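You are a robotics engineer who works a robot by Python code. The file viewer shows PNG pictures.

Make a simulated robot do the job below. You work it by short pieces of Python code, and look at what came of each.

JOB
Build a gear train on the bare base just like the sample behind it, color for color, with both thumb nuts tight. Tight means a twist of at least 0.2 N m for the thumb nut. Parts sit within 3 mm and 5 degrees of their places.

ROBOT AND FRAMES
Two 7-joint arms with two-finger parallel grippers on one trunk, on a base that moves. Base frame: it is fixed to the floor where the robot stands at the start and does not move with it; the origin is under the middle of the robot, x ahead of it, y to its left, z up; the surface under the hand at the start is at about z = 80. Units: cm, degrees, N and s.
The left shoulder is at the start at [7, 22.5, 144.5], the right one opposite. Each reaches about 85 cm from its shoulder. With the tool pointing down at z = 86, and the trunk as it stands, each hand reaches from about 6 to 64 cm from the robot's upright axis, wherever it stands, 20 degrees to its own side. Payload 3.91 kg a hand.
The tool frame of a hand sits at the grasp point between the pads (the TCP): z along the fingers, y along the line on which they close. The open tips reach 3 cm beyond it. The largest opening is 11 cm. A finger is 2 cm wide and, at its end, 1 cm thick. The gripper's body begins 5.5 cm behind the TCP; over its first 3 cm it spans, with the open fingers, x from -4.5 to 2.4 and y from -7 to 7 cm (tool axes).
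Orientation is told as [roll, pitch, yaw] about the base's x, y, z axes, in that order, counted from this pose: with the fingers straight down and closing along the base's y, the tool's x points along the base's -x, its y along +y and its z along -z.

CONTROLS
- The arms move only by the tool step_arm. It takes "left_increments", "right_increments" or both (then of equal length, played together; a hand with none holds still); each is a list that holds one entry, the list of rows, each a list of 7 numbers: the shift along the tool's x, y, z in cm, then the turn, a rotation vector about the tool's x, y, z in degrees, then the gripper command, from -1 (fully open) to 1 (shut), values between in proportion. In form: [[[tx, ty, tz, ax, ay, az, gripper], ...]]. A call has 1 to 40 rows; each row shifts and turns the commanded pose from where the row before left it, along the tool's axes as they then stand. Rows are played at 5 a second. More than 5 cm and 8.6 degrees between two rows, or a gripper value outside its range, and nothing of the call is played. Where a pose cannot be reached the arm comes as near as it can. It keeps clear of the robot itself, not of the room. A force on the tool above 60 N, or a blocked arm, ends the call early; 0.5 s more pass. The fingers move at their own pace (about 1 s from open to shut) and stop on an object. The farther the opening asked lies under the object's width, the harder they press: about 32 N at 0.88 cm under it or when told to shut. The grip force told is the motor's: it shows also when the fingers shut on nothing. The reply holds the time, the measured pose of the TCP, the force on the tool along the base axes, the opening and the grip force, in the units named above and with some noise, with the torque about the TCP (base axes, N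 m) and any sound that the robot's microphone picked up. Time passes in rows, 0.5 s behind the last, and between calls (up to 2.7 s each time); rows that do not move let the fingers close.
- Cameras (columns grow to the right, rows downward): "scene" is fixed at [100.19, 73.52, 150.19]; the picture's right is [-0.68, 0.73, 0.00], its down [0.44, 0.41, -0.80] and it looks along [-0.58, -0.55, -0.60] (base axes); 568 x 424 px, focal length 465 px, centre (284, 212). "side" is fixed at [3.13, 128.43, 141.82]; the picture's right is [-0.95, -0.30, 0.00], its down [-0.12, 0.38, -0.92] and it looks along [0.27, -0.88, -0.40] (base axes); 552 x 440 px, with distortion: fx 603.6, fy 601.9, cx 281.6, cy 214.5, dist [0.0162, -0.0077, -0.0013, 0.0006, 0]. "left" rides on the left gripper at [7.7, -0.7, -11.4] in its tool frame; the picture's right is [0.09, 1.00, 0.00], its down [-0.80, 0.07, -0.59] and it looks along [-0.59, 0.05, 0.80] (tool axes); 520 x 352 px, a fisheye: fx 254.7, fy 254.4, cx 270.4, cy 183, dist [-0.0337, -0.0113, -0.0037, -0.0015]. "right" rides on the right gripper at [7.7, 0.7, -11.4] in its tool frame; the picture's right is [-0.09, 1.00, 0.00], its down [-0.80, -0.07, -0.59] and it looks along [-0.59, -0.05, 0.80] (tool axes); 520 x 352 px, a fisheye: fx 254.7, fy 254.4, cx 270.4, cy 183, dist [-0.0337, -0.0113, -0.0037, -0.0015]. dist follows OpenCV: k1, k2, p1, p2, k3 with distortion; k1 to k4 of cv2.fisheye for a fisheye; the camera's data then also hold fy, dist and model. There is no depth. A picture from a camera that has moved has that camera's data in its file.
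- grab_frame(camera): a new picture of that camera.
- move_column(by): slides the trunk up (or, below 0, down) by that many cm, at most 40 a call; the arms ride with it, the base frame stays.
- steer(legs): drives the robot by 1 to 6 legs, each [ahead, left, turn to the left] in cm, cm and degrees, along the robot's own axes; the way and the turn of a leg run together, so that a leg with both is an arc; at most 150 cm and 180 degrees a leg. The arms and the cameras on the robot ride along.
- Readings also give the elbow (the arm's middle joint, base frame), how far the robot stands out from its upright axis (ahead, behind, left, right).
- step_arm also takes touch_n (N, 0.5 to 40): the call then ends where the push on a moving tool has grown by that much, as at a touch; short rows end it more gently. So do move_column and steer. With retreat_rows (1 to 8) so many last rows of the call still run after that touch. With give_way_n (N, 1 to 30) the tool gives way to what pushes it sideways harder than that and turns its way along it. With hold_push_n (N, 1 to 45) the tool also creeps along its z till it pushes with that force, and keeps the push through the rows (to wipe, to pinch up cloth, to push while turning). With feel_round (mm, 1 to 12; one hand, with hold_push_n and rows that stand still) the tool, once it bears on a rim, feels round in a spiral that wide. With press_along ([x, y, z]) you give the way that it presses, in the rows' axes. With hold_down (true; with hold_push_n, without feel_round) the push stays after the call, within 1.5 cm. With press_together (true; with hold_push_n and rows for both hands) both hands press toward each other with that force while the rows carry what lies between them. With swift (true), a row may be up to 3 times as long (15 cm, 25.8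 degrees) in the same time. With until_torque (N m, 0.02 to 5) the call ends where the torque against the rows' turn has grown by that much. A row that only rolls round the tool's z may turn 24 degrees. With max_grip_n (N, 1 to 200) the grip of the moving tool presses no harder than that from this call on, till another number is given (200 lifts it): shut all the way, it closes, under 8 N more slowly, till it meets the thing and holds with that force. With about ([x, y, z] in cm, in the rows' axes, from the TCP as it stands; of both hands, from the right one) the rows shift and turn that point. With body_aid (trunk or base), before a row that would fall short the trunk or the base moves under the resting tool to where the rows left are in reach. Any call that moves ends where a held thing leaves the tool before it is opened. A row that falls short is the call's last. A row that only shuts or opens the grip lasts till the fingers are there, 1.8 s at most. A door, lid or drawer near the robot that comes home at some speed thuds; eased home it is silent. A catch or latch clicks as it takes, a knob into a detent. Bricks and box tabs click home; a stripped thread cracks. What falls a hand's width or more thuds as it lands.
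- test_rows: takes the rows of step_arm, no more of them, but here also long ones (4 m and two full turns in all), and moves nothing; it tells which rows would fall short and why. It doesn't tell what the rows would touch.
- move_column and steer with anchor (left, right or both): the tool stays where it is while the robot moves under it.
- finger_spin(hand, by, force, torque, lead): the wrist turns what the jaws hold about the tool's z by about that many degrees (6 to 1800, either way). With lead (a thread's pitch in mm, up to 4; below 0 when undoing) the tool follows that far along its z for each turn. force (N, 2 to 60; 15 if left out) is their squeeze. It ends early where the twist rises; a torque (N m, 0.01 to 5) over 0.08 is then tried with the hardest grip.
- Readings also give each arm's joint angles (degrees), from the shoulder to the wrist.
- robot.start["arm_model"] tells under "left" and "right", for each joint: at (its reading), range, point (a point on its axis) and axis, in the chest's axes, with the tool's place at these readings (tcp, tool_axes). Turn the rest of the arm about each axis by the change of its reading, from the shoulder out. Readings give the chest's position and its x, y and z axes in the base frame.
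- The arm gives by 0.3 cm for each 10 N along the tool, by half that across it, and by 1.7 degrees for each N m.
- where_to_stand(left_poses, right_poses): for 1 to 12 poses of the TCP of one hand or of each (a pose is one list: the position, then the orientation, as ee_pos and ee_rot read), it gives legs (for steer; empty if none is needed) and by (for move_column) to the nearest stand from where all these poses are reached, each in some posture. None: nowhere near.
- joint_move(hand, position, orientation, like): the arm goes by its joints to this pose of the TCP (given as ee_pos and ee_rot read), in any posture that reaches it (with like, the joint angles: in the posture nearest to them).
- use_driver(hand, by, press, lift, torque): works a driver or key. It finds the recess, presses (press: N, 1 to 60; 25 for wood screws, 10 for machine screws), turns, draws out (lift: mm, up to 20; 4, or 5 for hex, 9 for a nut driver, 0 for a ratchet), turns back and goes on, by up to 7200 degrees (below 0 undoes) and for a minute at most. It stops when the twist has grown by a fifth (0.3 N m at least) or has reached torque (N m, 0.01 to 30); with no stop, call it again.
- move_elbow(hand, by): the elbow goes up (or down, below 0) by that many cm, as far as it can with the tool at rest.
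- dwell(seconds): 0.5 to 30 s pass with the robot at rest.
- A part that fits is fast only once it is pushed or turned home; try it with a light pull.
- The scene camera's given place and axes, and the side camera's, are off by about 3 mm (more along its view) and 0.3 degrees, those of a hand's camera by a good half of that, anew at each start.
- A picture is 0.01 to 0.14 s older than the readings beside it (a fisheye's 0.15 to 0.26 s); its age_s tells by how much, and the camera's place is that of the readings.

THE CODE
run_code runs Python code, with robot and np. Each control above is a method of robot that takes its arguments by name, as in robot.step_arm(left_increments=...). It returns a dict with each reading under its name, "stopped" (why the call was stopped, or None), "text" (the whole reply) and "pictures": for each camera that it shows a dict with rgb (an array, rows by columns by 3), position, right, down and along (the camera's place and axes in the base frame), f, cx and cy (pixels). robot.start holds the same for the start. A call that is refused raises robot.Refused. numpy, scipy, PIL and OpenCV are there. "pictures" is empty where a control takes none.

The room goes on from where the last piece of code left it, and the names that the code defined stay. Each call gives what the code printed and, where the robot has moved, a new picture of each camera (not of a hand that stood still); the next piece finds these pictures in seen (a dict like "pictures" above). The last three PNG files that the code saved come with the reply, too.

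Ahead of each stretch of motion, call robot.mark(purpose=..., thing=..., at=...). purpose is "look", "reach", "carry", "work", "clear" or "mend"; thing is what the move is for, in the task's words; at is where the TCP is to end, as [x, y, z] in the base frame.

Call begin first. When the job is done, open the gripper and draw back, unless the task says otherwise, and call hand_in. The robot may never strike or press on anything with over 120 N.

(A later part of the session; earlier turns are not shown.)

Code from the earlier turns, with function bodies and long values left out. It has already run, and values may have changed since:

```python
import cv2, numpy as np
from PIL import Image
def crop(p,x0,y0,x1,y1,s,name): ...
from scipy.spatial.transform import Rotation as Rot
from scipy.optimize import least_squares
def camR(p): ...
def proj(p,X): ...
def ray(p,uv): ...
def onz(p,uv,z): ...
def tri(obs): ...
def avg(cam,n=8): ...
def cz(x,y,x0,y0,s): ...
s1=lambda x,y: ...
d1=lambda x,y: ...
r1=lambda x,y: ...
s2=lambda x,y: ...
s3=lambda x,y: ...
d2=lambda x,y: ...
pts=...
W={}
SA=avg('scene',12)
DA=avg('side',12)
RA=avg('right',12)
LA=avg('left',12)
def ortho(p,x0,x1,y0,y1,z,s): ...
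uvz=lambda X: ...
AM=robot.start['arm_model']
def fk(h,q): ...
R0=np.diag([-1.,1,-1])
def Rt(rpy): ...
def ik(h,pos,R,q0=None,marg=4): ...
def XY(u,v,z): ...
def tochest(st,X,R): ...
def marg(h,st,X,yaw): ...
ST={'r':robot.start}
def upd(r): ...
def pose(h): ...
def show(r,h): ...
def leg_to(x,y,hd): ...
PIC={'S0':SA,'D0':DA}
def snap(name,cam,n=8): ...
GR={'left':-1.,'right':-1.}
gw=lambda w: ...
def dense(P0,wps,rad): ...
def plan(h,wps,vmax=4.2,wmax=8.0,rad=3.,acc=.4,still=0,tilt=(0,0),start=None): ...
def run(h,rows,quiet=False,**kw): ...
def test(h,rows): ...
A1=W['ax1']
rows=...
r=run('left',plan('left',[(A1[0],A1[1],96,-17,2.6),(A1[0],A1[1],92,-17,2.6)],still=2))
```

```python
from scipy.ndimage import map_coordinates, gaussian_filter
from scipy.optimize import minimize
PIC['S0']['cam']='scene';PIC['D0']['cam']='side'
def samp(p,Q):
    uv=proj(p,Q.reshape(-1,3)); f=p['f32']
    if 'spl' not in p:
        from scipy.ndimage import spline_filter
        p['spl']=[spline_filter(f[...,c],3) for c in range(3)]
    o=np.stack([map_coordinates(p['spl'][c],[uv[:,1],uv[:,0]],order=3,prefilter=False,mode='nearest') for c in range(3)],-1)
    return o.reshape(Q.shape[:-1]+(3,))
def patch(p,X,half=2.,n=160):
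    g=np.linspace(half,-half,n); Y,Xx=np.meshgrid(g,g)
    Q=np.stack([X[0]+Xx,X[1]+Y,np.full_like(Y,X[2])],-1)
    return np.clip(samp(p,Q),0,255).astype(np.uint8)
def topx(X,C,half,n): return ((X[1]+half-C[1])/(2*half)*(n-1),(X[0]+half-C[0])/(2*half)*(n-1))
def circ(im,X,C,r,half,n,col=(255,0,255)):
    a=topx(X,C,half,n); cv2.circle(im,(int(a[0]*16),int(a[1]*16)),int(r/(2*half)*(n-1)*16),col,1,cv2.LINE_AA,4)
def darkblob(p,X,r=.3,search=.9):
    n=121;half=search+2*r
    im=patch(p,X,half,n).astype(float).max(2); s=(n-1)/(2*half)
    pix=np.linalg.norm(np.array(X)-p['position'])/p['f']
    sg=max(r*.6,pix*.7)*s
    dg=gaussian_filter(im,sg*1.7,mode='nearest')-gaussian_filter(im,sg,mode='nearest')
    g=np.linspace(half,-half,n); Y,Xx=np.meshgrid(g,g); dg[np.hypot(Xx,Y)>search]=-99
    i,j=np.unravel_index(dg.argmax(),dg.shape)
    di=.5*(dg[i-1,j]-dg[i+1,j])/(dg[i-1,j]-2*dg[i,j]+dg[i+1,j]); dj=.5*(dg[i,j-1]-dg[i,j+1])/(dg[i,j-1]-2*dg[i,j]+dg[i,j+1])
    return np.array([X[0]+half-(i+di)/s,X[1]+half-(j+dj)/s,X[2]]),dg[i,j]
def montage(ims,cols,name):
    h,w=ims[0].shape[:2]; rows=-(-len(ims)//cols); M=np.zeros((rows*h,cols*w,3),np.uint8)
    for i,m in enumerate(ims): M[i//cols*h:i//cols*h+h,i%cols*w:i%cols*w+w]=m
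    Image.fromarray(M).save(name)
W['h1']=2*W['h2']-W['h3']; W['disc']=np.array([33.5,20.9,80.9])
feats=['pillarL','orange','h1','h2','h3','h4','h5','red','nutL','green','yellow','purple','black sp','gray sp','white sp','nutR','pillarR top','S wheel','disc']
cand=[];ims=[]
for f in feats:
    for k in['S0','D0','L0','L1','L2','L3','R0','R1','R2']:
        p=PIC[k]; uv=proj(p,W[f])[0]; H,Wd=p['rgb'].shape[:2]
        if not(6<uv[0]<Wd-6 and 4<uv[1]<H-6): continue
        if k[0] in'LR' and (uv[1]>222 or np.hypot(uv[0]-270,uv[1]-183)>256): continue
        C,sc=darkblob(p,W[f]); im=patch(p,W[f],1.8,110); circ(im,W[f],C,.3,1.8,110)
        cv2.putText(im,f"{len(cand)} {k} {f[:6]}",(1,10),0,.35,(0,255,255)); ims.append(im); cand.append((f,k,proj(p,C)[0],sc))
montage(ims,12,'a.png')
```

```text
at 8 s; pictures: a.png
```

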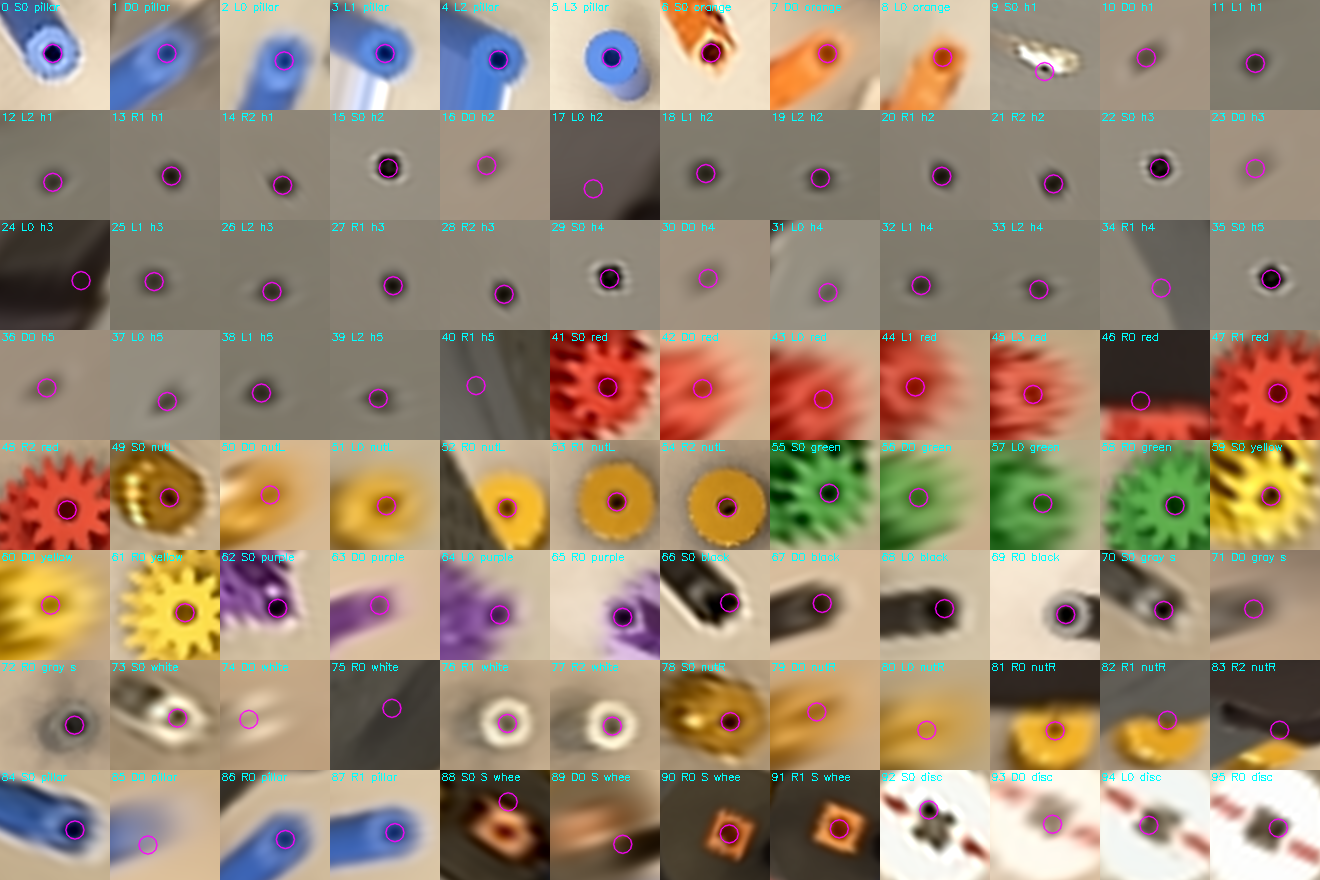

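```python
bad={9,17,24,34,40,46,66,67,68,74,75,80,82,83,85,88,89,92,93,94,95,64,3,4}
OBS=[(f,k,uv) for i,(f,k,uv,sc) in enumerate(cand) if i not in bad]
l3=lambda x,y:cz(x,y,100,20,4.5)
for f,(a,b) in pts.items():
    if f.startswith('ax'): OBS+= [(f,'S0',a),(f,'D0',b)]
OBS+=[('ax1','L3',l3(740,511)),('ax2','L3',l3(466,484)),('ax3','L3',l3(217,471)),('ax4','L3',l3(14,467))]
def mount(h):
    ks=[k for k in PIC if PIC[k].get('cam')==h]
    t=np.mean([PIC[k]['Rtool'].T@(PIC[k]['position']-PIC[k]['tcp']) for k in ks],0)
    Rm=Rot.from_matrix([camR(PIC[k])@PIC[k]['Rtool'] for k in ks]).mean().as_matrix(); return t,Rm
MNT={h:mount(h) for h in('left','right')}
def corr(p,c,e=None,mode='cam'):
    q={k:p[k] for k in p if k not in('position','right','down','along')}
    if mode=='tcp' and 'tcp' in p:
        t,Rm=MNT[p['cam']]; pos=p['tcp']+p['Rtool']@t; R=Rm@p['Rtool'].T
    else: pos=p['position']; R=camR(p)
    c=c if e is None else c+e
    q['position']=pos+R.T@c[:3]; R=Rot.from_rotvec(np.radians(c[3:])).as_matrix()@R
    q['right'],q['down'],q['along']=R; return q
def BA(OBS,mode,sp=(.03,.05),extra=None):
    fs=sorted({o[0] for o in OBS}); ks=sorted({o[1] for o in OBS}); cams=['scene','side','left','right']; hk=[k for k in ks if 'tcp' in PIC[k]]
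    x0=np.r_[np.zeros(24+6*len(hk)),np.concatenate([W[f] for f in fs])]
    by={k:([fs.index(o[0]) for o in OBS if o[1]==k],np.array([o[2] for o in OBS if o[1]==k])) for k in ks}
    def un(x): return {c:x[6*i:6*i+6] for i,c in enumerate(cams)},{k:x[24+6*i:30+6*i] for i,k in enumerate(hk)},x[24+6*len(hk):].reshape(-1,3)
    def f(x):
        C,E,X=un(x); res=[]
        for k in ks: res.append(((proj(corr(PIC[k],C[PIC[k]['cam']],E.get(k),mode),X[by[k][0]])-by[k][1])/.25).ravel())
        for c in cams: res.append(C[c]/(np.array([.3,.3,.5,.3,.3,.3])*(1 if c in('scene','side') else .6)))
        for k in hk: res.append(E[k]/np.repeat(sp,3))
        res.append((X.ravel()-x0[24+6*len(hk):])/3)
        if extra: res.append(extra(dict(zip(fs,X)),C))
        return np.concatenate(res)
    s=least_squares(f,x0,loss='soft_l1',f_scale=1.5); C,E,X=un(s.x); return s.cost,C,E,dict(zip(fs,X))
for mode in('cam','tcp'):
    cost,C,E,X=BA(OBS,mode); print(mode,cost)
    for c in C: print(' ',c,C[c])
    for k in E: print(' ',k,E[k])
    print({k:np.round(v,2).tolist() for k,v in X.items()})
```

```text
cam 25.646420760557014
  scene [-0.14 -0.04  0.63 -0.06  0.02  0.34]
  side [-0.11 -0.09  0.21 -0.01 -0.19  0.04]
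  left [ 0.   -0.11 -0.09  0.05  0.03  0.18]
  right [ 0.09  0.09 -0.01 -0.04  0.03  0.  ]
  L0 [ 0.01 -0.    0.   -0.01 -0.05 -0.02]
  L1 [-0.02 -0.   -0.01 -0.02  0.14  0.01]
  L2 [ 0.01  0.02  0.01  0.03 -0.04  0.03]
  L3 [-0.01 -0.01  0.   -0.    0.01 -0.  ]
  R0 [-0.01  0.01 -0.01  0.02  0.03 -0.01]
  R1 [-0.   -0.04 -0.01 -0.06 -0.01  0.05]
  R2 [ 0.02  0.02  0.02  0.02 -0.01 -0.04]
{'S wheel': [47.09, -28.49, 88.36], 'ax1': [64.94, 42.64, 87.03], 'ax2': [63.43, 38.42, 87.1], 'ax3': [61.98, 34.13, 87.08], 'ax4': [60.51, 29.85, 87.1], 'ax5': [59.01, 25.61, 87.1], 'black sp': [37.86, 12.63, 82.98], 'gray sp': [38.37, -20.49, 82.2], 'green': [47.02, -7.65, 81.92], 'h1': [84.09, 21.12, 82.02], 'h2': [83.02, 17.49, 82.03], 'h3': [81.89, 13.83, 82.02], 'h4': [80.78, 10.15, 82.0], 'h5': [79.68, 6.52, 82.03], 'nutL': [57.55, -0.22, 81.51], 'nutR': [65.13, -28.1, 81.49], 'orange': [53.28, 47.66, 86.08], 'pillarL': [61.3, 47.84, 84.13], 'pillarR top': [59.71, -43.04, 84.37], 'purple': [44.88, 10.99, 83.16], 'red': [65.4, -2.98, 81.94], 'white sp': [55.83, -32.72, 81.05], 'yellow': [34.77, 0.08, 81.92]}
tcp 26.881996070615195
  scene [-0.12 -0.05  0.41 -0.09  0.02  0.32]
  side [-0.14 -0.03 -0.09 -0.04 -0.26  0.09]
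  left [ 0.08 -0.18 -0.15  0.02  0.1   0.23]
  right [-0.07  0.06 -0.08 -0.03  0.12  0.  ]
  L0 [-0.    0.01  0.    0.01 -0.01 -0.  ]
  L1 [-0.   -0.02 -0.01 -0.07  0.02 -0.05]
  L2 [-0.    0.03 -0.    0.06  0.02  0.07]
  L3 [ 0.01 -0.02  0.01 -0.01 -0.02  0.  ]
  R0 [-0.01  0.01 -0.02  0.02  0.01  0.03]
  R1 [-0.01 -0.03 -0.02 -0.04  0.01 -0.02]
  R2 [ 0.01  0.02  0.04  0.01 -0.01 -0.01]
{'S wheel': [46.96, -28.8, 88.3], 'ax1': [64.89, 42.62, 86.97], 'ax2': [63.38, 38.39, 87.03], 'ax3': [61.93, 34.08, 87.02], 'ax4': [60.44, 29.79, 87.05], 'ax5': [58.94, 25.54, 87.05], 'black sp': [37.76, 12.56, 82.91], 'gray sp': [38.2, -20.71, 82.17], 'green': [46.9, -7.85, 81.88], 'h1': [84.09, 20.99, 81.91], 'h2': [83.02, 17.35, 81.92], 'h3': [81.89, 13.68, 81.92], 'h4': [80.78, 9.98, 81.91], 'h5': [79.68, 6.33, 81.94], 'nutL': [57.47, -0.4, 81.46], 'nutR': [65.06, -28.42, 81.42], 'orange': [53.2, 47.69, 86.02], 'pillarL': [61.25, 47.85, 84.05], 'pillarR top': [59.63, -43.45, 84.29], 'purple': [44.78, 10.87, 83.12], 'red': [65.33, -3.17, 81.89], 'white sp': [55.73, -33.03, 81.01], 'yellow': [34.63, -0.06, 81.9]}
at 8 s; pictures: none, as the robot has not moved
```

```python
def toolcam(p,t,Rm):
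    q={k:p[k] for k in p if k not in('position','right','down','along')}; q['position']=np.array(t,float); q['right'],q['down'],q['along']=Rm; return q
def view(p,x0,y0,x1,y1,s,lines=(),dots=()):
    im=cv2.resize(p['rgb'][y0:y1,x0:x1],None,fx=s,fy=s,interpolation=cv2.INTER_CUBIC)
    for Ln in lines:
        uv=proj(p,Ln); uv=((uv-[x0,y0]+.5)*s-.5)
        cv2.polylines(im,[np.round(uv*16).astype(np.int32)],False,(255,0,255),1,cv2.LINE_AA,4)
    for d_ in dots:
        uv=proj(p,d_)[0]; uv=((uv-[x0,y0]+.5)*s-.5); cv2.circle(im,tuple(int(a) for a in np.round(uv*16)),40,(255,0,0),-1,cv2.LINE_AA,4)
    return im
def seg(a,b): return np.linspace(a,b,12)
def fingers(w):
    o=[]
    for sg in(-1,1):
        y=sg*w/2; o.append(np.vstack([seg([1,y,-3],[1,y,3]),seg([1,y,3],[-1,y,3]),seg([-1,y,3],[-1,y,-3])]))
    return o
print(MNT)
q=toolcam(PIC['L3'],*MNT['left']); Image.fromarray(view(q,205,115,345,225,9,fingers(2.56))).save('a.png')
q=toolcam(PIC['L1'],*MNT['left']); Image.fromarray(np.hstack([view(q,140,120,205,215,9,fingers(10.98)),view(q,340,130,405,225,9,fingers(10.98))])).save('b.png')
q=toolcam(PIC['R2'],*MNT['right']); Image.fromarray(np.hstack([view(q,140,130,205,225,9,fingers(11)),view(q,340,120,405,215,9,fingers(11))])).save('c.png')
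```

```text
{'left': (array([  7.82,  -0.56, -11.51]), array([[ 0.09,  1.  ,  0.  ],
       [-0.8 ,  0.07, -0.6 ],
       [-0.59,  0.05,  0.8 ]])), 'right': (array([  7.77,   0.69, -11.58]), array([[-0.09,  1.  ,  0.  ],
       [-0.8 , -0.07, -0.59],
       [-0.59, -0.05,  0.8 ]]))}
at 8 s; pictures: a.png, b.png, c.png
```

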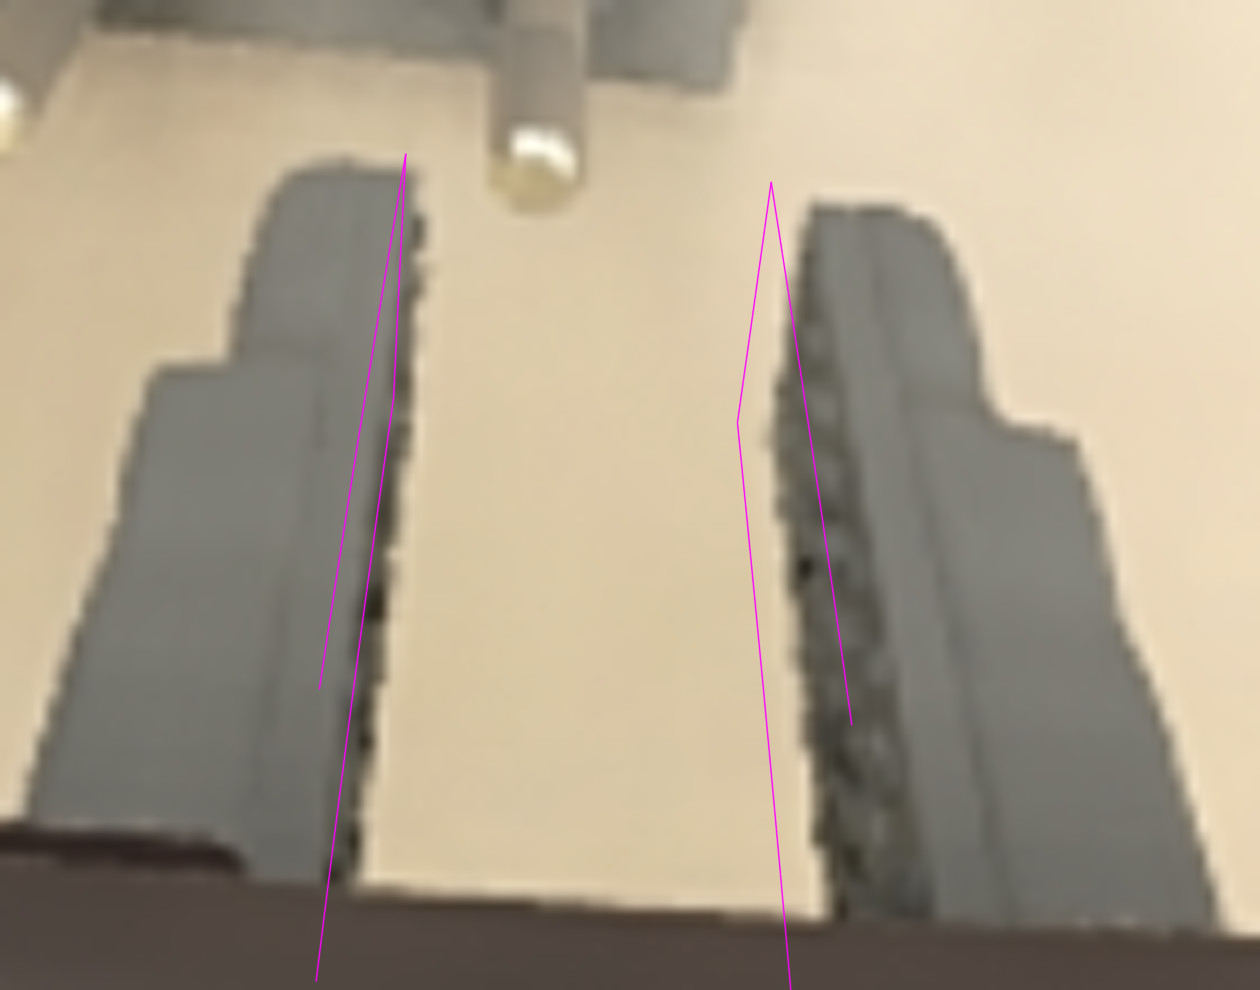

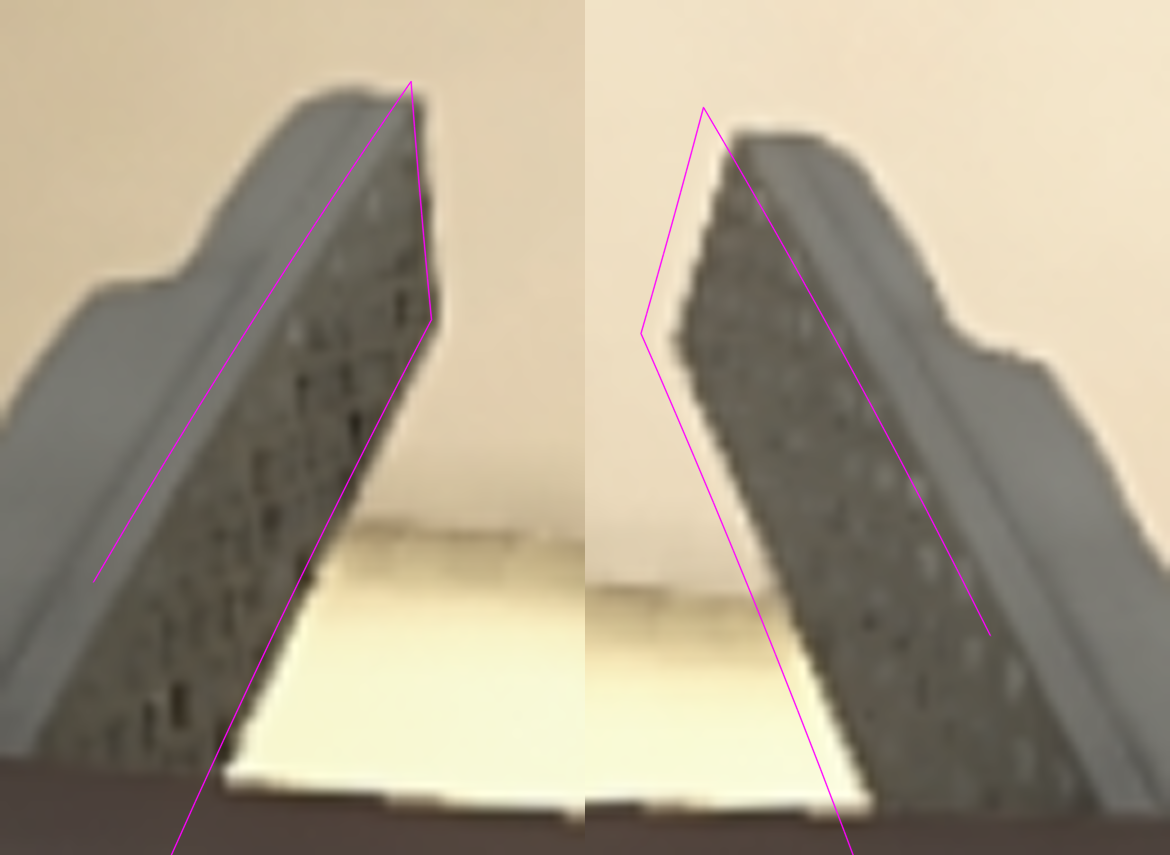

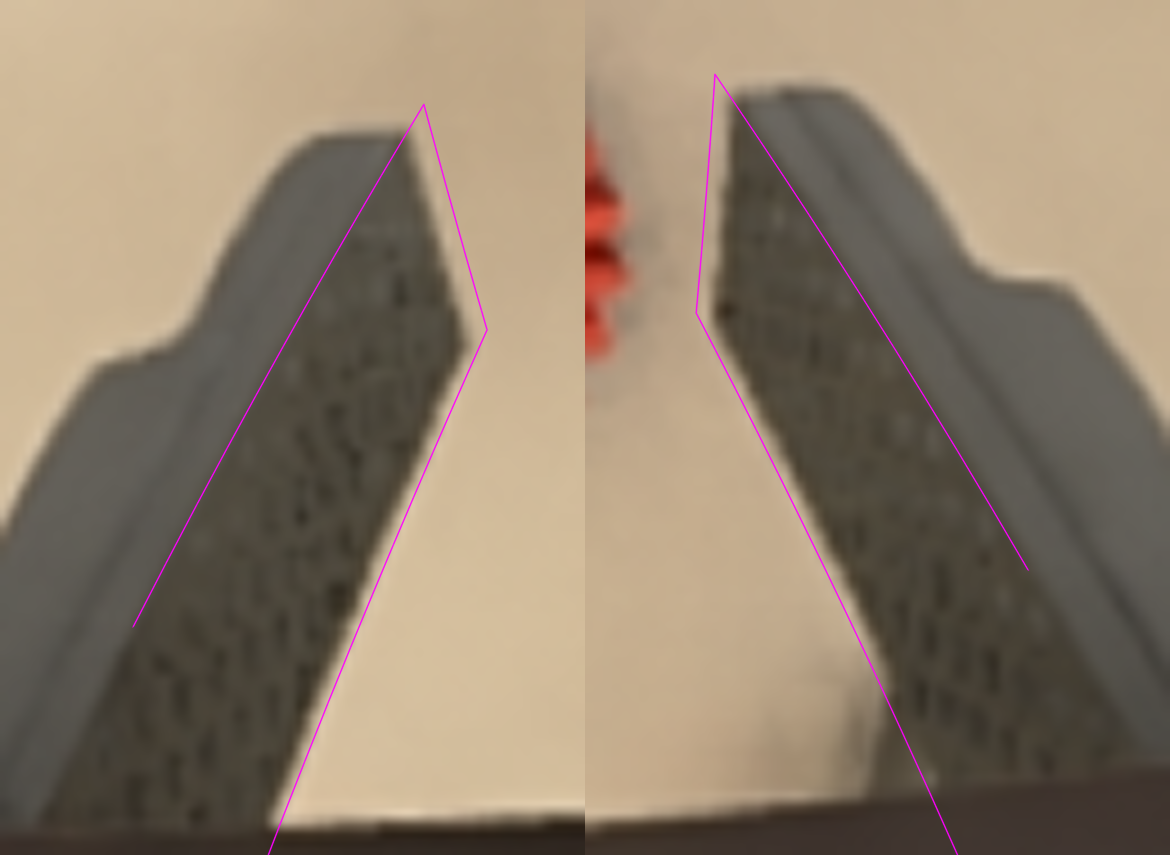

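```python
FO={'left':[(2.56,-1,1,cz(420,172,205,115,9),'c'),(2.56,1,1,cz(808,205,205,115,9),'c'),(2.56,1,-1,cz(774,440,205,115,9),'c'),(2.56,-1,-1,cz(358,885,205,115,9),'e'),(2.56,1,-1,cz(828,915,205,115,9),'e'),
 (10.98,-1,1,cz(423,97,140,120,9),'c'),(10.98,-1,-1,cz(440,320,140,120,9),'c'),(10.98,-1,-1,cz(225,772,140,120,9),'e'),(10.98,-1,1,cz(30,752,140,120,9),'e'),
 (10.98,1,1,cz(150,133,340,130,9),'c'),(10.98,1,-1,cz(90,343,340,130,9),'c'),(10.98,1,-1,cz(290,803,340,130,9),'e'),(10.98,1,1,cz(520,812,340,130,9),'e')],
'right':[(11,-1,1,cz(408,133,140,130,9),'c'),(11,-1,-1,cz(466,345,140,130,9),'c'),(11,-1,-1,cz(273,826,140,130,9),'e'),(11,-1,1,cz(35,826,140,130,9),'e'),
 (11,1,1,cz(150,95,340,120,9),'c'),(11,1,-1,cz(128,318,340,120,9),'c'),(11,1,-1,cz(300,668,340,120,9),'e'),(11,1,1,cz(580,762,340,120,9),'e')]}
def mcorr(h,c):
    t,Rm=MNT[h]; return t+Rm.T@c[:3],Rot.from_rotvec(np.radians(c[3:])).as_matrix()@Rm
def fres(h,c,a,zt,d):
    q=toolcam(PIC['L3'],*mcorr(h,c)); o=[]
    for w,sy,sx,uv,ty in FO[h]:
        if ty=='c': o+=list(proj(q,[sx*a,sy*(w/2+d),zt])[0]-uv)
        else:
            n=np.cross(np.array([sx*a,sy*(w/2+d),0])-q['position'],[0,0,1]); n/=np.linalg.norm(n); o.append(255*np.dot(ray(q,uv),n))
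    return np.array(o)
def f(x):
    return np.r_[fres('left',x[:6],*x[12:])/.4,fres('right',x[6:12],*x[12:])/.4,x[:12]/np.tile([.2,.2,.2,.2,.2,.2],2),(x[12:]-[1,3,0])/[.1,.1,.05]]
s=least_squares(f,np.r_[np.zeros(12),1,3,0]); print(s.x,s.cost); print(s.fun[:31]*.4)
print(np.sqrt(np.diag(np.linalg.inv(s.jac.T@s.jac))))
CF={'left':s.x[:6],'right':s.x[6:12]}; TM={h:mcorr(h,CF[h]) for h in CF}; print(TM['left'][0],TM['right'][0])
q=toolcam(PIC['L3'],*TM['left']); uv=cz(536,170,205,115,9)
for z in(5,5.1,5.2): print(onz(q,uv,z))
```

```text
[-0.23 -0.07  0.07 -0.05 -0.14  0.11 -0.08 -0.06  0.21 -0.2  -0.22 -0.24  0.95  2.93  0.05] 18.452191727374384
[ 0.45  0.1  -0.1  -0.11 -0.23 -0.77  0.58 -0.11 -0.01  0.07  0.15  0.63 -0.07 -0.07  0.34 -0.24  0.1   0.26  0.37 -0.13 -0.12 -0.36  0.35  0.18  0.38 -0.16
 -0.14 -0.31  0.19  0.39 -0.93]
[0.04 0.06 0.08 0.15 0.14 0.09 0.04 0.06 0.08 0.15 0.15 0.09 0.01 0.08 0.01]
[  7.82  -0.79 -11.42] [  7.71   0.6  -11.37]
[ 0.05 -0.53  5.  ]
[ 0.01 -0.53  5.1 ]
[-0.04 -0.53  5.2 ]
at 8 s; pictures: none, as the robot has not moved
```

```python
CMD={}
def campose(h,p):
    t,Rm=MNT[h]; R=Rm.T@camR(p); R=R.T; return p['position']-R@t,R
def both(h,r=None):
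    r=r or ST['r']; p=r['pictures'][h] if h in r.get('pictures',{}) else robot.grab_frame(camera=h)['pictures'][h]
    return campose(h,p)
def eul(R): return Rot.from_matrix(R@R0).as_euler('xyz',degrees=True)
HIST=[]
def apply_rows(pR,rows):
    p,R=pR; p=p.copy()
    for x in rows: p=p+R@np.array(x[:3]); R=R@Rot.from_rotvec(np.radians(x[3:6])).as_matrix()
    return p,R
def run(h,rows,quiet=False,**kw):
    r=upd(robot.step_arm(**{h+'_increments':[rows]},**kw)); GR[h]=rows[-1][6]
    CMD[h]=apply_rows(CMD[h],rows); pc,Rc=both(h,r); pr,Rr_=pose(h)
    HIST.append((h,CMD[h][0].copy(),pr,pc,r['stopped']))
    if not quiet:
        show(r,h); print('   cmd',CMD[h][0],eul(CMD[h][1]),'read-cmd',pr-CMD[h][0],'cam-cmd',pc-CMD[h][0],eul(Rc))
    if r['stopped'] or 'hold_push_n' in kw or 'give_way_n' in kw: CMD[h]=(pc,Rc)
    return r
def go(h,wps,kw={},**pk): return run(h,plan(h,wps,start=CMD[h],**pk),**kw)
for h,k in(('left','L3'),('right','R3')): CMD[h]=campose(h,PIC[k]); print(CMD[h][0],eul(CMD[h][1]))
p0,Rl=CMD['left']; G=p0+Rl@np.array([0.02,-0.53,5.08]); print(G)
robot.mark(purpose='reach',thing='first axle',at=G.tolist())
rows=plan('left',[(G[0],G[1],G[2]+3,-17),(G[0],G[1],G[2],-17)],start=CMD['left'],vmax=2.0,rad=1.5)
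r=run('left',rows+[[0,0,0,0,0,0,rows[-1][6]]])
snap('L4','left',12); q=toolcam(PIC['L4'],*TM['left'])
Image.fromarray(view(q,205,75,345,225,7,[seg([0,0,0],[0,0,5.2])])).save('a.png')
```

```text
[65.1  42.97 92.2 ] [  0.1   -0.11 -16.82]
[60.19 -5.71 89.98] [ -0.12   0.13 -17.  ]
[64.94 42.47 87.12]
t=9.0 left pos [64.85, 42.51, 87.19] rot [0.2, -0.1, -17.5] F [0.3, -0.7, -0.1] T [0.0, 0.0, 0.02] w 2.56 g 0.0 q [-66.5, 122.2, 14.7, 115.2, -34.5, -8.7, 133.8] stop: None
   > left joints allow a turn about the tool's z of: [320.0, -30.0]
   cmd [64.94 42.47 87.12] [  0.   0. -17.] read-cmd [-0.09  0.04  0.07] cam-cmd [ 0.03 -0.01  0.04] [  0.02   0.03 -17.32]
at 9 s; pictures: scene, left, side, a.png
```

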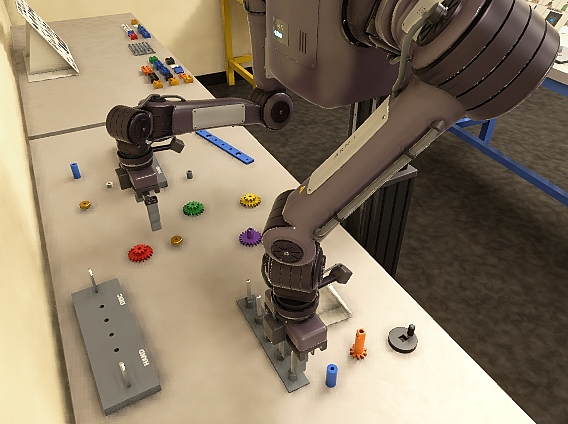

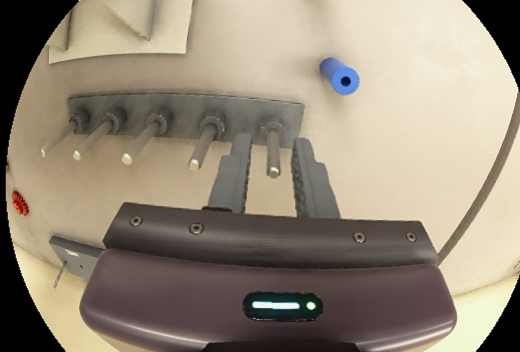

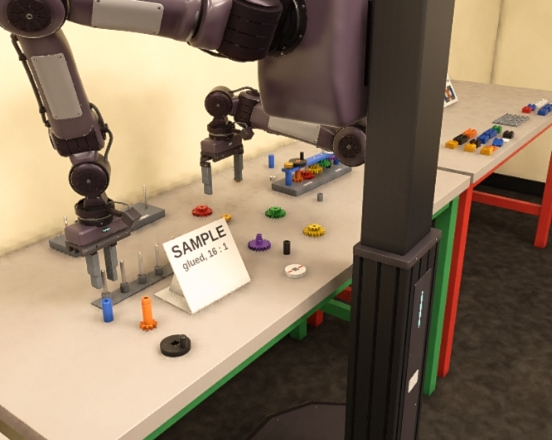

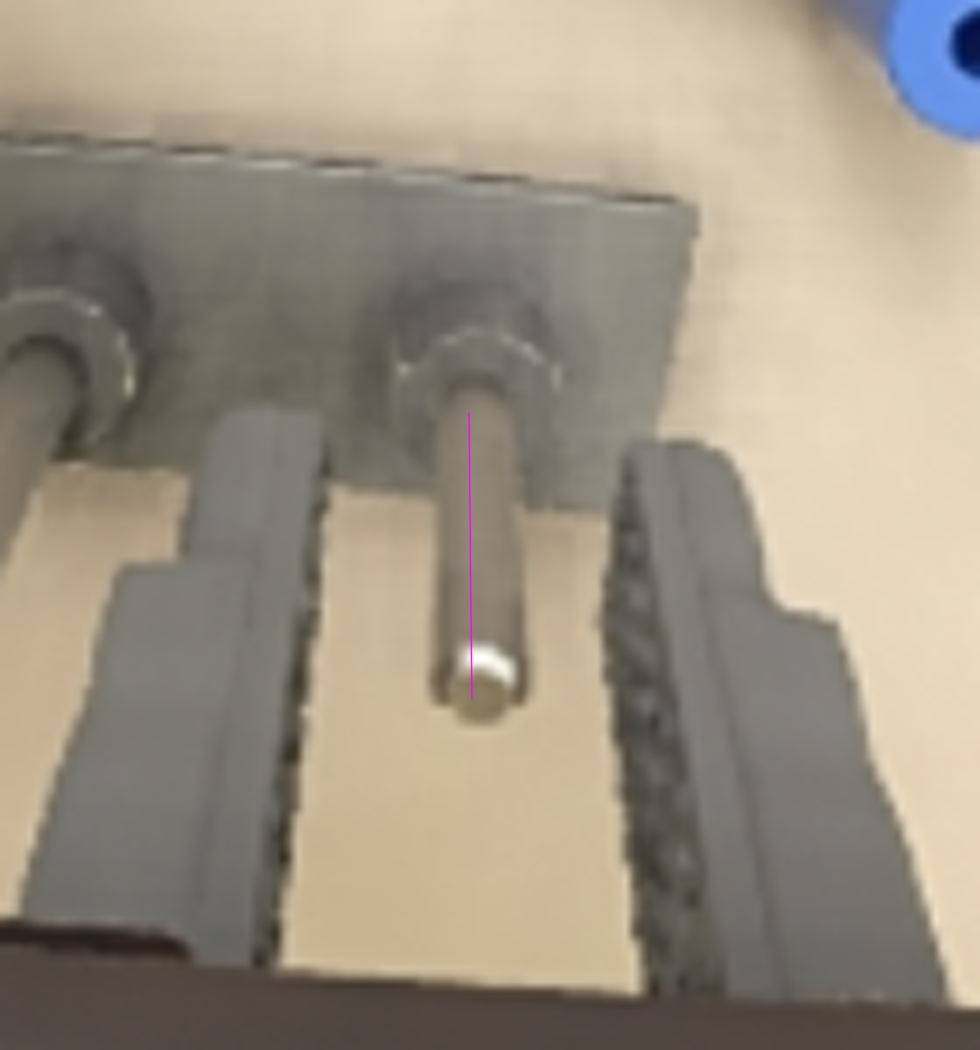

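```python
def grip(h,w=None,n=1,**kw):
    g=1. if w is None else gw(w)
    return run(h,[[0,0,0,0,0,0,g]]*n,**kw)
cost,C,E,X=BA(OBS,'cam'); W.update(X)
r=grip('left'); snap('L5','left',8)
G=CMD['left'][0].copy(); H1=W['h1']
robot.mark(purpose='carry',thing='first axle',at=[float(H1[0]),float(H1[1]),87.2])
r=go('left',[(G[0],G[1],G[2]+6,-17),(H1[0],H1[1],93,-17),(H1[0],H1[1],91.2,-17)],rad=[2.5,2],still=2,vmax=3.5,acc=.3)
snap('L6','left',12); q=toolcam(PIC['L6'],*TM['left'])
Image.fromarray(view(q,130,50,370,200,5.5,[seg([0,0,0],[0,0,6.8])])).save('a.png')
```

```text
t=10.2 left pos [65.0, 42.49, 87.3] rot [0.2, 0.2, -17.4] F [1.6, 1.5, 0.3] T [0.13, -0.05, 0.03] w 0.7 g 31.6 q [-66.6, 122.3, 14.9, 115.1, -34.6, -8.7, 134.0] stop: None
   > left joints allow a turn about the tool's z of: [320.0, -30.0]
   cmd [64.94 42.47 87.12] [  0.   0. -17.] read-cmd [0.06 0.02 0.18] cam-cmd [ 0.08 -0.18 -0.  ] [  0.15   0.07 -17.3 ]
t=12.4 left pos [75.53, 30.56, 93.1] rot [-0.3, -0.2, -17.4] F [0.1, 0.0, -1.2] T [-0.04, 0.03, -0.04] w 0.7 g 31.9 q [-65.9, 146.4, 26.8, 101.8, -38.3, 10.6, 151.4] stop: None
   > left hand out of reach, approached as far as the arm can: row 8 (row 8: joint 1, 2 at its end (1 is at the shoulder); short by 1.6 cm and 0.0 degrees)
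   > left joints allow a turn about the tool's z of: [320.0, -20.0]
   cmd [84.09 21.12 91.2 ] [  0.   0. -17.] read-cmd [-8.56  9.44  1.9 ] cam-cmd [-8.69  9.29  1.82] [ -0.25  -0.12 -17.37]
at 12 s; pictures: scene, left, side, a.png
```

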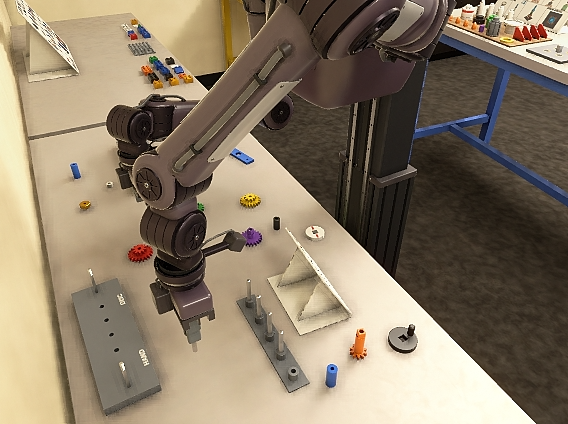

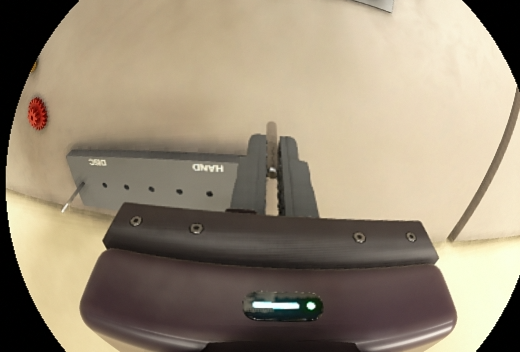

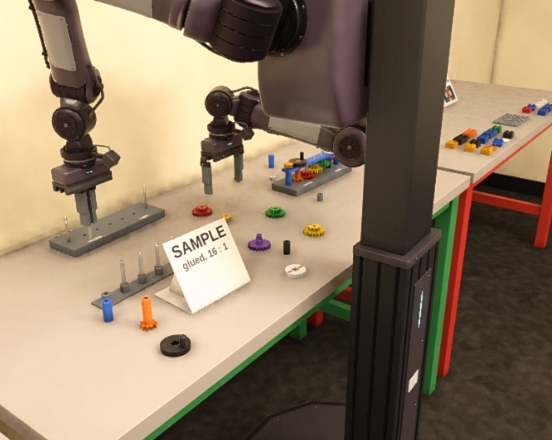

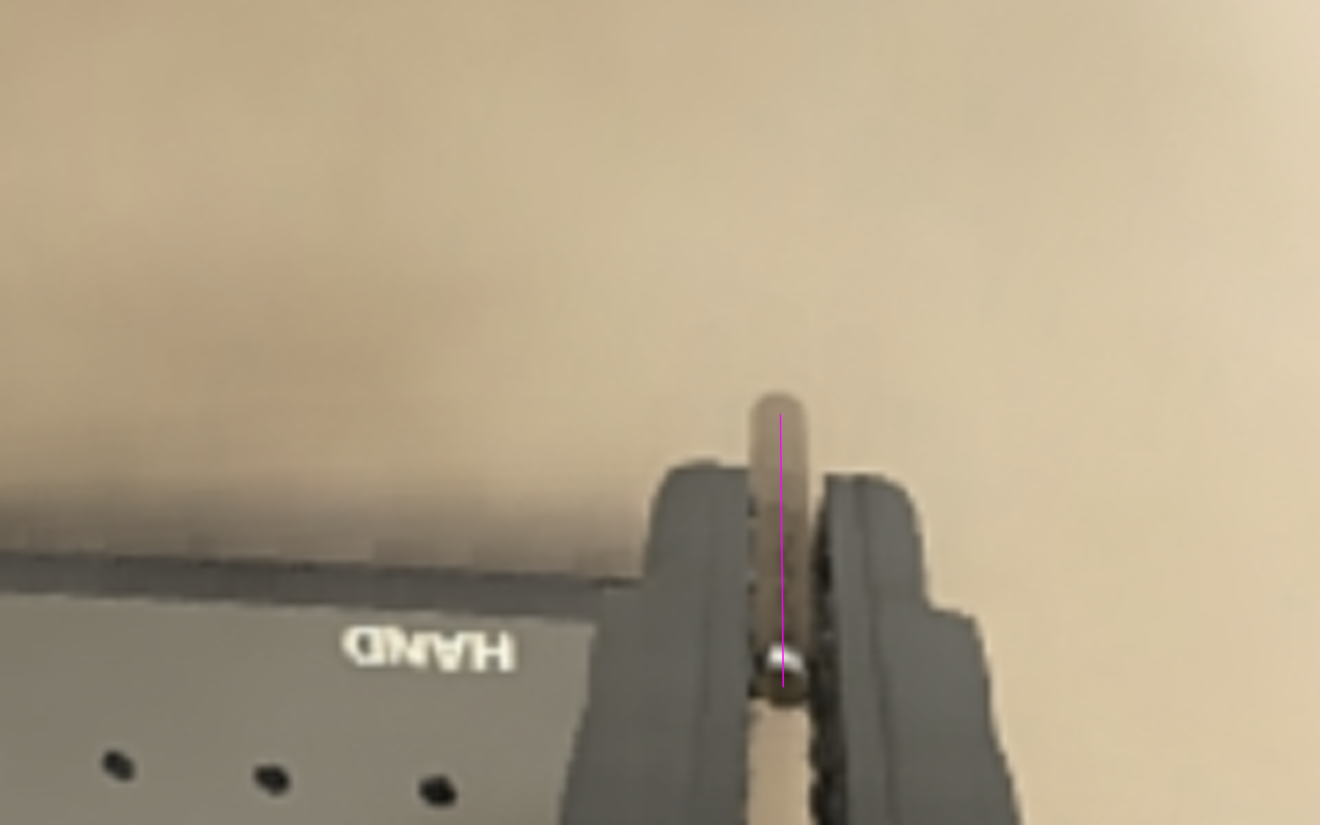

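```python
CMD['left']=both('left')
def chest():
    r=ST['r']; return np.array(r['chest position']),np.array(r['chest axes']).T
def wfk(h,q):
    c,Rc=chest(); p,R,pts=fk(h,q); return c+Rc@p,Rc@R,c+pts@Rc.T
def wik(h,X,R,q0,mg=4):
    c,Rc=chest(); return ik(h,Rc.T@(np.array(X)-c),Rc.T@R,q0,mg)
qn=np.array(ST['r']['left_joint angles']); print(wfk('left',qn)[0],ST['r']['left_elbow'])
print(test('left',plan('left',[(H1[0],H1[1],93,-17)],start=CMD['left'])))
for tgt in([*H1[:2],98],XY(62,54,100),XY(52,62,102)):
  print('target',np.round(tgt,1))
  for q0 in([80,20,-105,70,-69,2,133],[60,40,-70,75,-60,-30,110],[40,30,-30,80,-40,-60,70],[25,10,0,80,-20,-90,40]):
    q1,e=wik('left',tgt,Rt([0,0,-17]),q0)
    tr=[wfk('left',qn+(q1-qn)*t) for t in np.linspace(0,1,21)]
    T_=np.array([uvz(a[0]) for a in tr]); tip=np.array([uvz(a[0]+a[1][:,2]*6.8) for a in tr])
    a,b=T_[0],T_[-1]; dl=[np.linalg.norm(x-(a+(b-a)*np.clip(np.dot(x-a,b-a)/np.dot(b-a,b-a),0,1))) for x in T_]
    print('  ',np.round(q1),round(e,2),'dev',round(max(dl),1),'tip zmin',tip[:,2].min().round(1),'umax',T_[:,0].max().round(1),'mid',T_[10],'tilt',max(np.degrees(np.arccos(-a[1][2,2])) for a in tr).round(0))
```

```text
[75.15 30.43 93.34] [64.15, 46.51, 141.12]
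left hand would fall short: row 1, 2, 3, 4, 5 (row 1: joint 1, 2 at its end (1 is at the shoulder); short by 1.3 cm and 0.0 degrees; another posture of the arm reaches the last pose; with body_aid the robot looks for a place from which the rows are in reach)
target [84.1 21.1 98. ]
code19:18: RuntimeWarning: invalid value encountered in arccos
  print('  ',np.round(q1),round(e,2),'dev',round(max(dl),1),'tip zmin',tip[:,2].min().round(1),'umax',T_[:,0].max().round(1),'mid',T_[10],'tilt',max(np.degrees(np.arccos(-a[1][2,2])) for a in tr).round(0))
   [  89.   29. -104.   68.  -76.    5.  130.] 0.0 dev 35.1 tip zmin 79.5 umax 72.1 mid [50.02 81.13 90.91] tilt nan
   [ 84.  29. -96.  66. -80.  -1. 127.] 0.0 dev 35.8 tip zmin 79.7 umax 72.1 mid [50.13 82.95 91.91] tilt nan
   [  30.   -7.   10.   79.  -33. -111.   26.] 0.0 dev 43.0 tip zmin 84.5 umax 72.1 mid [ 61.21  95.04 105.84] tilt nan
   [  29.   -6.    7.   80.  -26. -110.   21.] 0.0 dev 42.8 tip zmin 84.7 umax 72.1 mid [ 61.84  94.78 105.95] tilt nan
target [ 76.5  30.1 100. ]
   [  91.   52. -102.   98.  -78.   -1.  136.] 0.0 dev 31.4 tip zmin 86.5 umax 62.0 mid [49.29 79.72 97.62] tilt nan
   [ 88.  53. -99.  98. -80.  -2. 135.] 0.0 dev 31.4 tip zmin 86.5 umax 62.0 mid [49.34 80.11 97.93] tilt nan
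   [   8.    1.    5.  107.   -0. -111.   -5.] 3.26 dev 32.7 tip zmin 86.5 umax 69.5 mid [ 64.19  85.57 105.93] tilt nan
   [   8.    1.    5.  107.   -0. -111.   -5.] 3.26 dev 32.7 tip zmin 86.5 umax 69.5 mid [ 64.19  85.57 105.93] tilt nan
target [ 69.8  41.  102. ]
   [ 102.   77. -112.  118.  -80.   -2.  130.] 0.0 dev 22.1 tip zmin 86.5 umax 61.6 mid [ 45.96  81.55 103.42] tilt nan
   [ 102.   77. -112.  118.  -80.   -2.  130.] 0.0 dev 22.1 tip zmin 86.5 umax 61.6 mid [ 45.96  81.55 103.42] tilt nan
   [ 102.   77. -112.  118.  -80.   -2.  130.] 0.0 dev 22.1 tip zmin 86.5 umax 61.6 mid [ 45.96  81.55 103.42] tilt nan
   [  -7.   -3.   21.  126.   -0. -111.  -21.] 4.94 dev 23.7 tip zmin 86.5 umax 68.4 mid [ 64.07  80.03 107.79] tilt nan
at 12 s; pictures: scene, side
```

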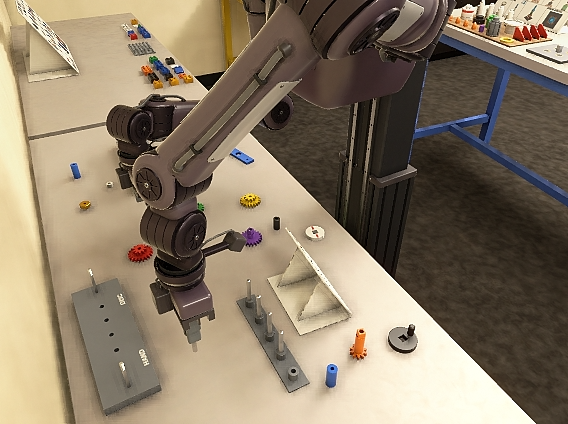

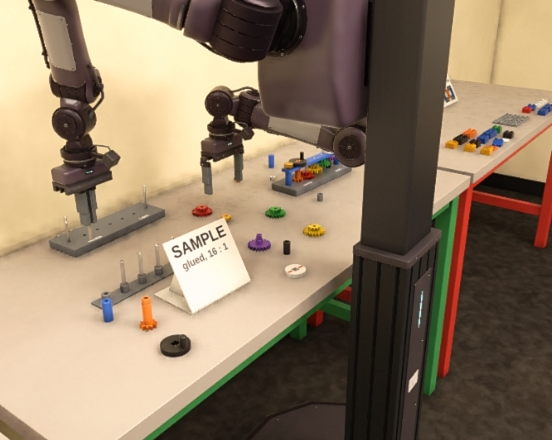

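```python
def swing(qa,qb,h='left'):
    tr=[wfk(h,qa+(qb-qa)*t) for t in np.linspace(0,1,15)]
    T_=np.array([uvz(a[0]) for a in tr]); a,b=T_[0],T_[-1]
    dl=[np.linalg.norm(x-(a+(b-a)*np.clip(np.dot(x-a,b-a)/max(np.dot(b-a,b-a),1e-6),0,1))) for x in T_]
    return max(dl),min(a[2],b[2])-T_[:,2].min(),T_[:,0].max(),max(np.degrees(np.arccos(np.clip(-x[1][2,2],-1,1))) for x in tr),T_
cur=uvz(CMD['left'][0]); goal=uvz(np.array([*H1[:2],93])); res=[]
A_=[];B_=[]
for u in(30,40,50):
  for v in(66,76,86):
    for z in(96,102):
      X_=XY(u,v,z); qa,e=wik('left',X_,Rt([0,0,-17]),[-45,110,12,105,-55,0,115])
      if e<.1:A_.append((np.array([u,v,z]),qa))
for u in(42,52,60):
  for v in(54,64,76,86):
    for z in(96,102):
      X_=XY(u,v,z)
      for q0 in([10,30,0,100,-40,-90,0],[40,70,-55,100,-70,0,110]):
        qb,e=wik('left',X_,Rt([0,0,-17]),q0)
        if e<.1:B_.append((np.array([u,v,z]),qb))
for a,qa in A_:
    for b,qb in B_:
        dv,sink,um,tl,T_=swing(qa,qb)
        L=np.linalg.norm(a-cur)+np.linalg.norm(np.diff(T_,axis=0),axis=1).sum()+np.linalg.norm(goal-b)
        if dv<18.5 and sink<4: res.append((round(L),a,b,np.round(qa),np.round(qb),round(dv),round(sink,1),round(um),round(tl)))
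res.sort(key=lambda x:x[0])
for x in [x for x in res if x[4][5]<-60][:8]: print(*x)
print()
for x in [x for x in res if x[4][5]>=-60][:8]: print(*x)
```

```text
70 [50 66 96] [42 54 96] [-45. 109.  15. 115. -56.  -0. 125.] [ -27.  -16.   18.  139.  -17. -109.   -7.] 5 1.5 54 37
76 [40 66 96] [42 54 96] [-61.  72.  44. 128. -80. -18. 112.] [ -27.  -16.   18.  139.  -17. -109.   -7.] 6 1.2 45 31
78 [ 50  66 102] [42 54 96] [-29. 104.  13. 119. -69.   3. 125.] [ -27.  -16.   18.  139.  -17. -109.   -7.] 9 0.0 57 40
99 [ 50  76 102] [42 54 96] [-14. 113. -13. 107. -57.  14. 111.] [ -27.  -16.   18.  139.  -17. -109.   -7.] 15 1.7 60 40
101 [50 86 96] [60 76 96] [-38. 105.   2.  83. -55.  16.  93.] [  22.    7.   41.   87.  -27. -110.  -15.] 15 0.0 62 44
103 [50 76 96] [60 76 96] [-31. 102.   2. 101. -59.   5. 106.] [  22.    7.   41.   87.  -27. -110.  -15.] 18 0.0 65 49
105 [40 66 96] [60 76 96] [-61.  72.  44. 128. -80. -18. 112.] [  22.    7.   41.   87.  -27. -110.  -15.] 18 0.0 60 44
108 [ 50  86 102] [60 76 96] [-19. 111. -13.  87. -58.  21.  95.] [  22.    7.   41.   87.  -27. -110.  -15.] 17 0.0 68 49

57 [ 50  66 102] [52 64 96] [-29. 104.  13. 119. -69.   3. 125.] [ 50.  77. -64. 110. -80. -13. 120.] 4 0.0 52 2
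57 [ 50  66 102] [60 54 96] [-29. 104.  13. 119. -69.   3. 125.] [ 75.  55. -89.  99. -80. -10. 133.] 5 1.9 60 12
58 [50 66 96] [52 64 96] [-45. 109.  15. 115. -56.  -0. 125.] [ 50.  77. -64. 110. -80. -13. 120.] 6 0.7 52 3
58 [ 50  66 102] [ 52  64 102] [-29. 104.  13. 119. -69.   3. 125.] [ 105.   79. -114.  116.  -80.   -2.  125.] 3 2.0 52 7
59 [ 50  66 102] [52 54 96] [-29. 104.  13. 119. -69.   3. 125.] [ 70.  65. -87. 117. -80. -14. 140.] 4 0.6 52 8
59 [ 50  66 102] [60 64 96] [-29. 104.  13. 119. -69.   3. 125.] [ 70.  65. -82.  92. -80.  -9. 116.] 5 1.2 60 8
60 [50 66 96] [52 54 96] [-45. 109.  15. 115. -56.  -0. 125.] [ 70.  65. -87. 117. -80. -14. 140.] 4 2.5 52 8
60 [ 50  66 102] [ 52  54 102] [-29. 104.  13. 119. -69.   3. 125.] [  97.   66. -106.  123.  -80.   -3.  146.] 4 2.7 52 13
at 12 s; pictures: none, as the robot has not moved
```

```python
def famik(h,X_,yaw,q0,fam):
    c,Rc=chest(); pos=Rc.T@(X_-c); R=Rc.T@Rt([0,0,yaw]); m=np.array(AM[h]['range'])
    def f(q):
        p,Rr_,_=fk(h,q); mg=np.minimum(q-m[:,0],m[:,1]-q)
        return np.r_[(p-pos)*3,Rot.from_matrix(Rr_@R.T).as_rotvec()*100,np.exp(-np.clip(mg,-20,99)/8)*.5,max(0,q[1]-80)*.02]
    s=least_squares(f,np.array(q0,float),max_nfev=80); q=s.x; return np.round(q),round(np.minimum(q-m[:,0],m[:,1]-q).min()),round(np.linalg.norm(s.fun[:6])/3,2)
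for nm,u,v,z in[('ax2',47,57.8,87),('ax2up',47,57.8,93),('ax5',47,44.3,87),('ax5up',47,44.3,93),('h1',72.5,48.3,93),('h5',73,33,93),('h5',73,33,87),('pil',41.9,66,85),('stud',72.3,52.6,94),('orange',34.3,63,86),('orangeup',34.3,63,94)]:
    print(nm,famik('left',XY(u,v,z),-17,[10,0,10,110,-20,-100,10],0),famik('left',XY(u,v,z),-17,[85,55,-100,100,-75,0,130],1))
```

```text
ax2 (array([-21.,   1.,   7., 117.,  28., -98., -34.]), 17, np.float64(0.0)) (array([  75.,   71., -114.,  115.,  -56.,  -19.,  129.]), 28, np.float64(0.0))
ax2up (array([ -19.,   -3.,   14.,  126.,    7., -107.,  -21.]), 8, np.float64(0.0)) (array([  92.,   74., -121.,  123.,  -64.,  -15.,  135.]), 20, np.float64(0.0))
ax5 (array([-23.,   7., -14., 120.,  10., -96.,   6.]), 19, np.float64(0.0)) (array([  71.,   47., -109.,  116.,  -64.,  -26.,  155.]), 17, np.float64(0.0))
ax5up (array([ -22.,    5.,  -12.,  128.,    1., -106.,   11.]), 9, np.float64(0.0)) (array([  82.,   49., -110.,  124.,  -70.,  -19.,  163.]), 9, np.float64(0.0))
h1 (array([  27.,   -1.,   -4.,   75.,    6., -102.,   -2.]), 13, np.float64(0.0)) (array([  92.,   23., -122.,   65.,  -61.,   14.,  135.]), 23, np.float64(0.0))
h5 (array([ 32., -10., -20.,  66.,  16., -99.,   7.]), 13, np.float64(0.0)) (array([  89.,    1., -122.,   54.,  -63.,   18.,  147.]), 21, np.float64(0.0))
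h5 (array([ 42.,  -5., -18.,  43., -59., -80.,  76.]), 18, np.float64(0.0)) (array([  79.,   -2., -120.,   42.,  -61.,   14.,  140.]), 21, np.float64(0.0))
pil (array([-19.,  -2.,  20., 112.,  54., -96., -73.]), 19, np.float64(0.0)) (array([ 161.,  100., -200.,  112.,  -56.,  -22.,  105.]), -53, np.float64(0.01))
stud (array([  27.,    1.,    1.,   77.,    3., -103.,   -4.]), 12, np.float64(0.0)) (array([  93.,   29., -123.,   67.,  -62.,   14.,  131.]), 22, np.float64(0.0))
orange (array([-31.,  -9.,  20., 123.,  66., -93., -87.]), 14, np.float64(0.0)) (array([ 33.,  94., -88., 126., -39., -25., 109.]), 18, np.float64(0.0))
orangeup (array([ -39.,   -0.,   19.,  138.,   50., -106.,  -64.]), 6, np.float64(0.0)) (array([ 50., 106., -91., 137., -54., -20., 115.]), 7, np.float64(0.0))
at 12 s; pictures: none, as the robot has not moved
```

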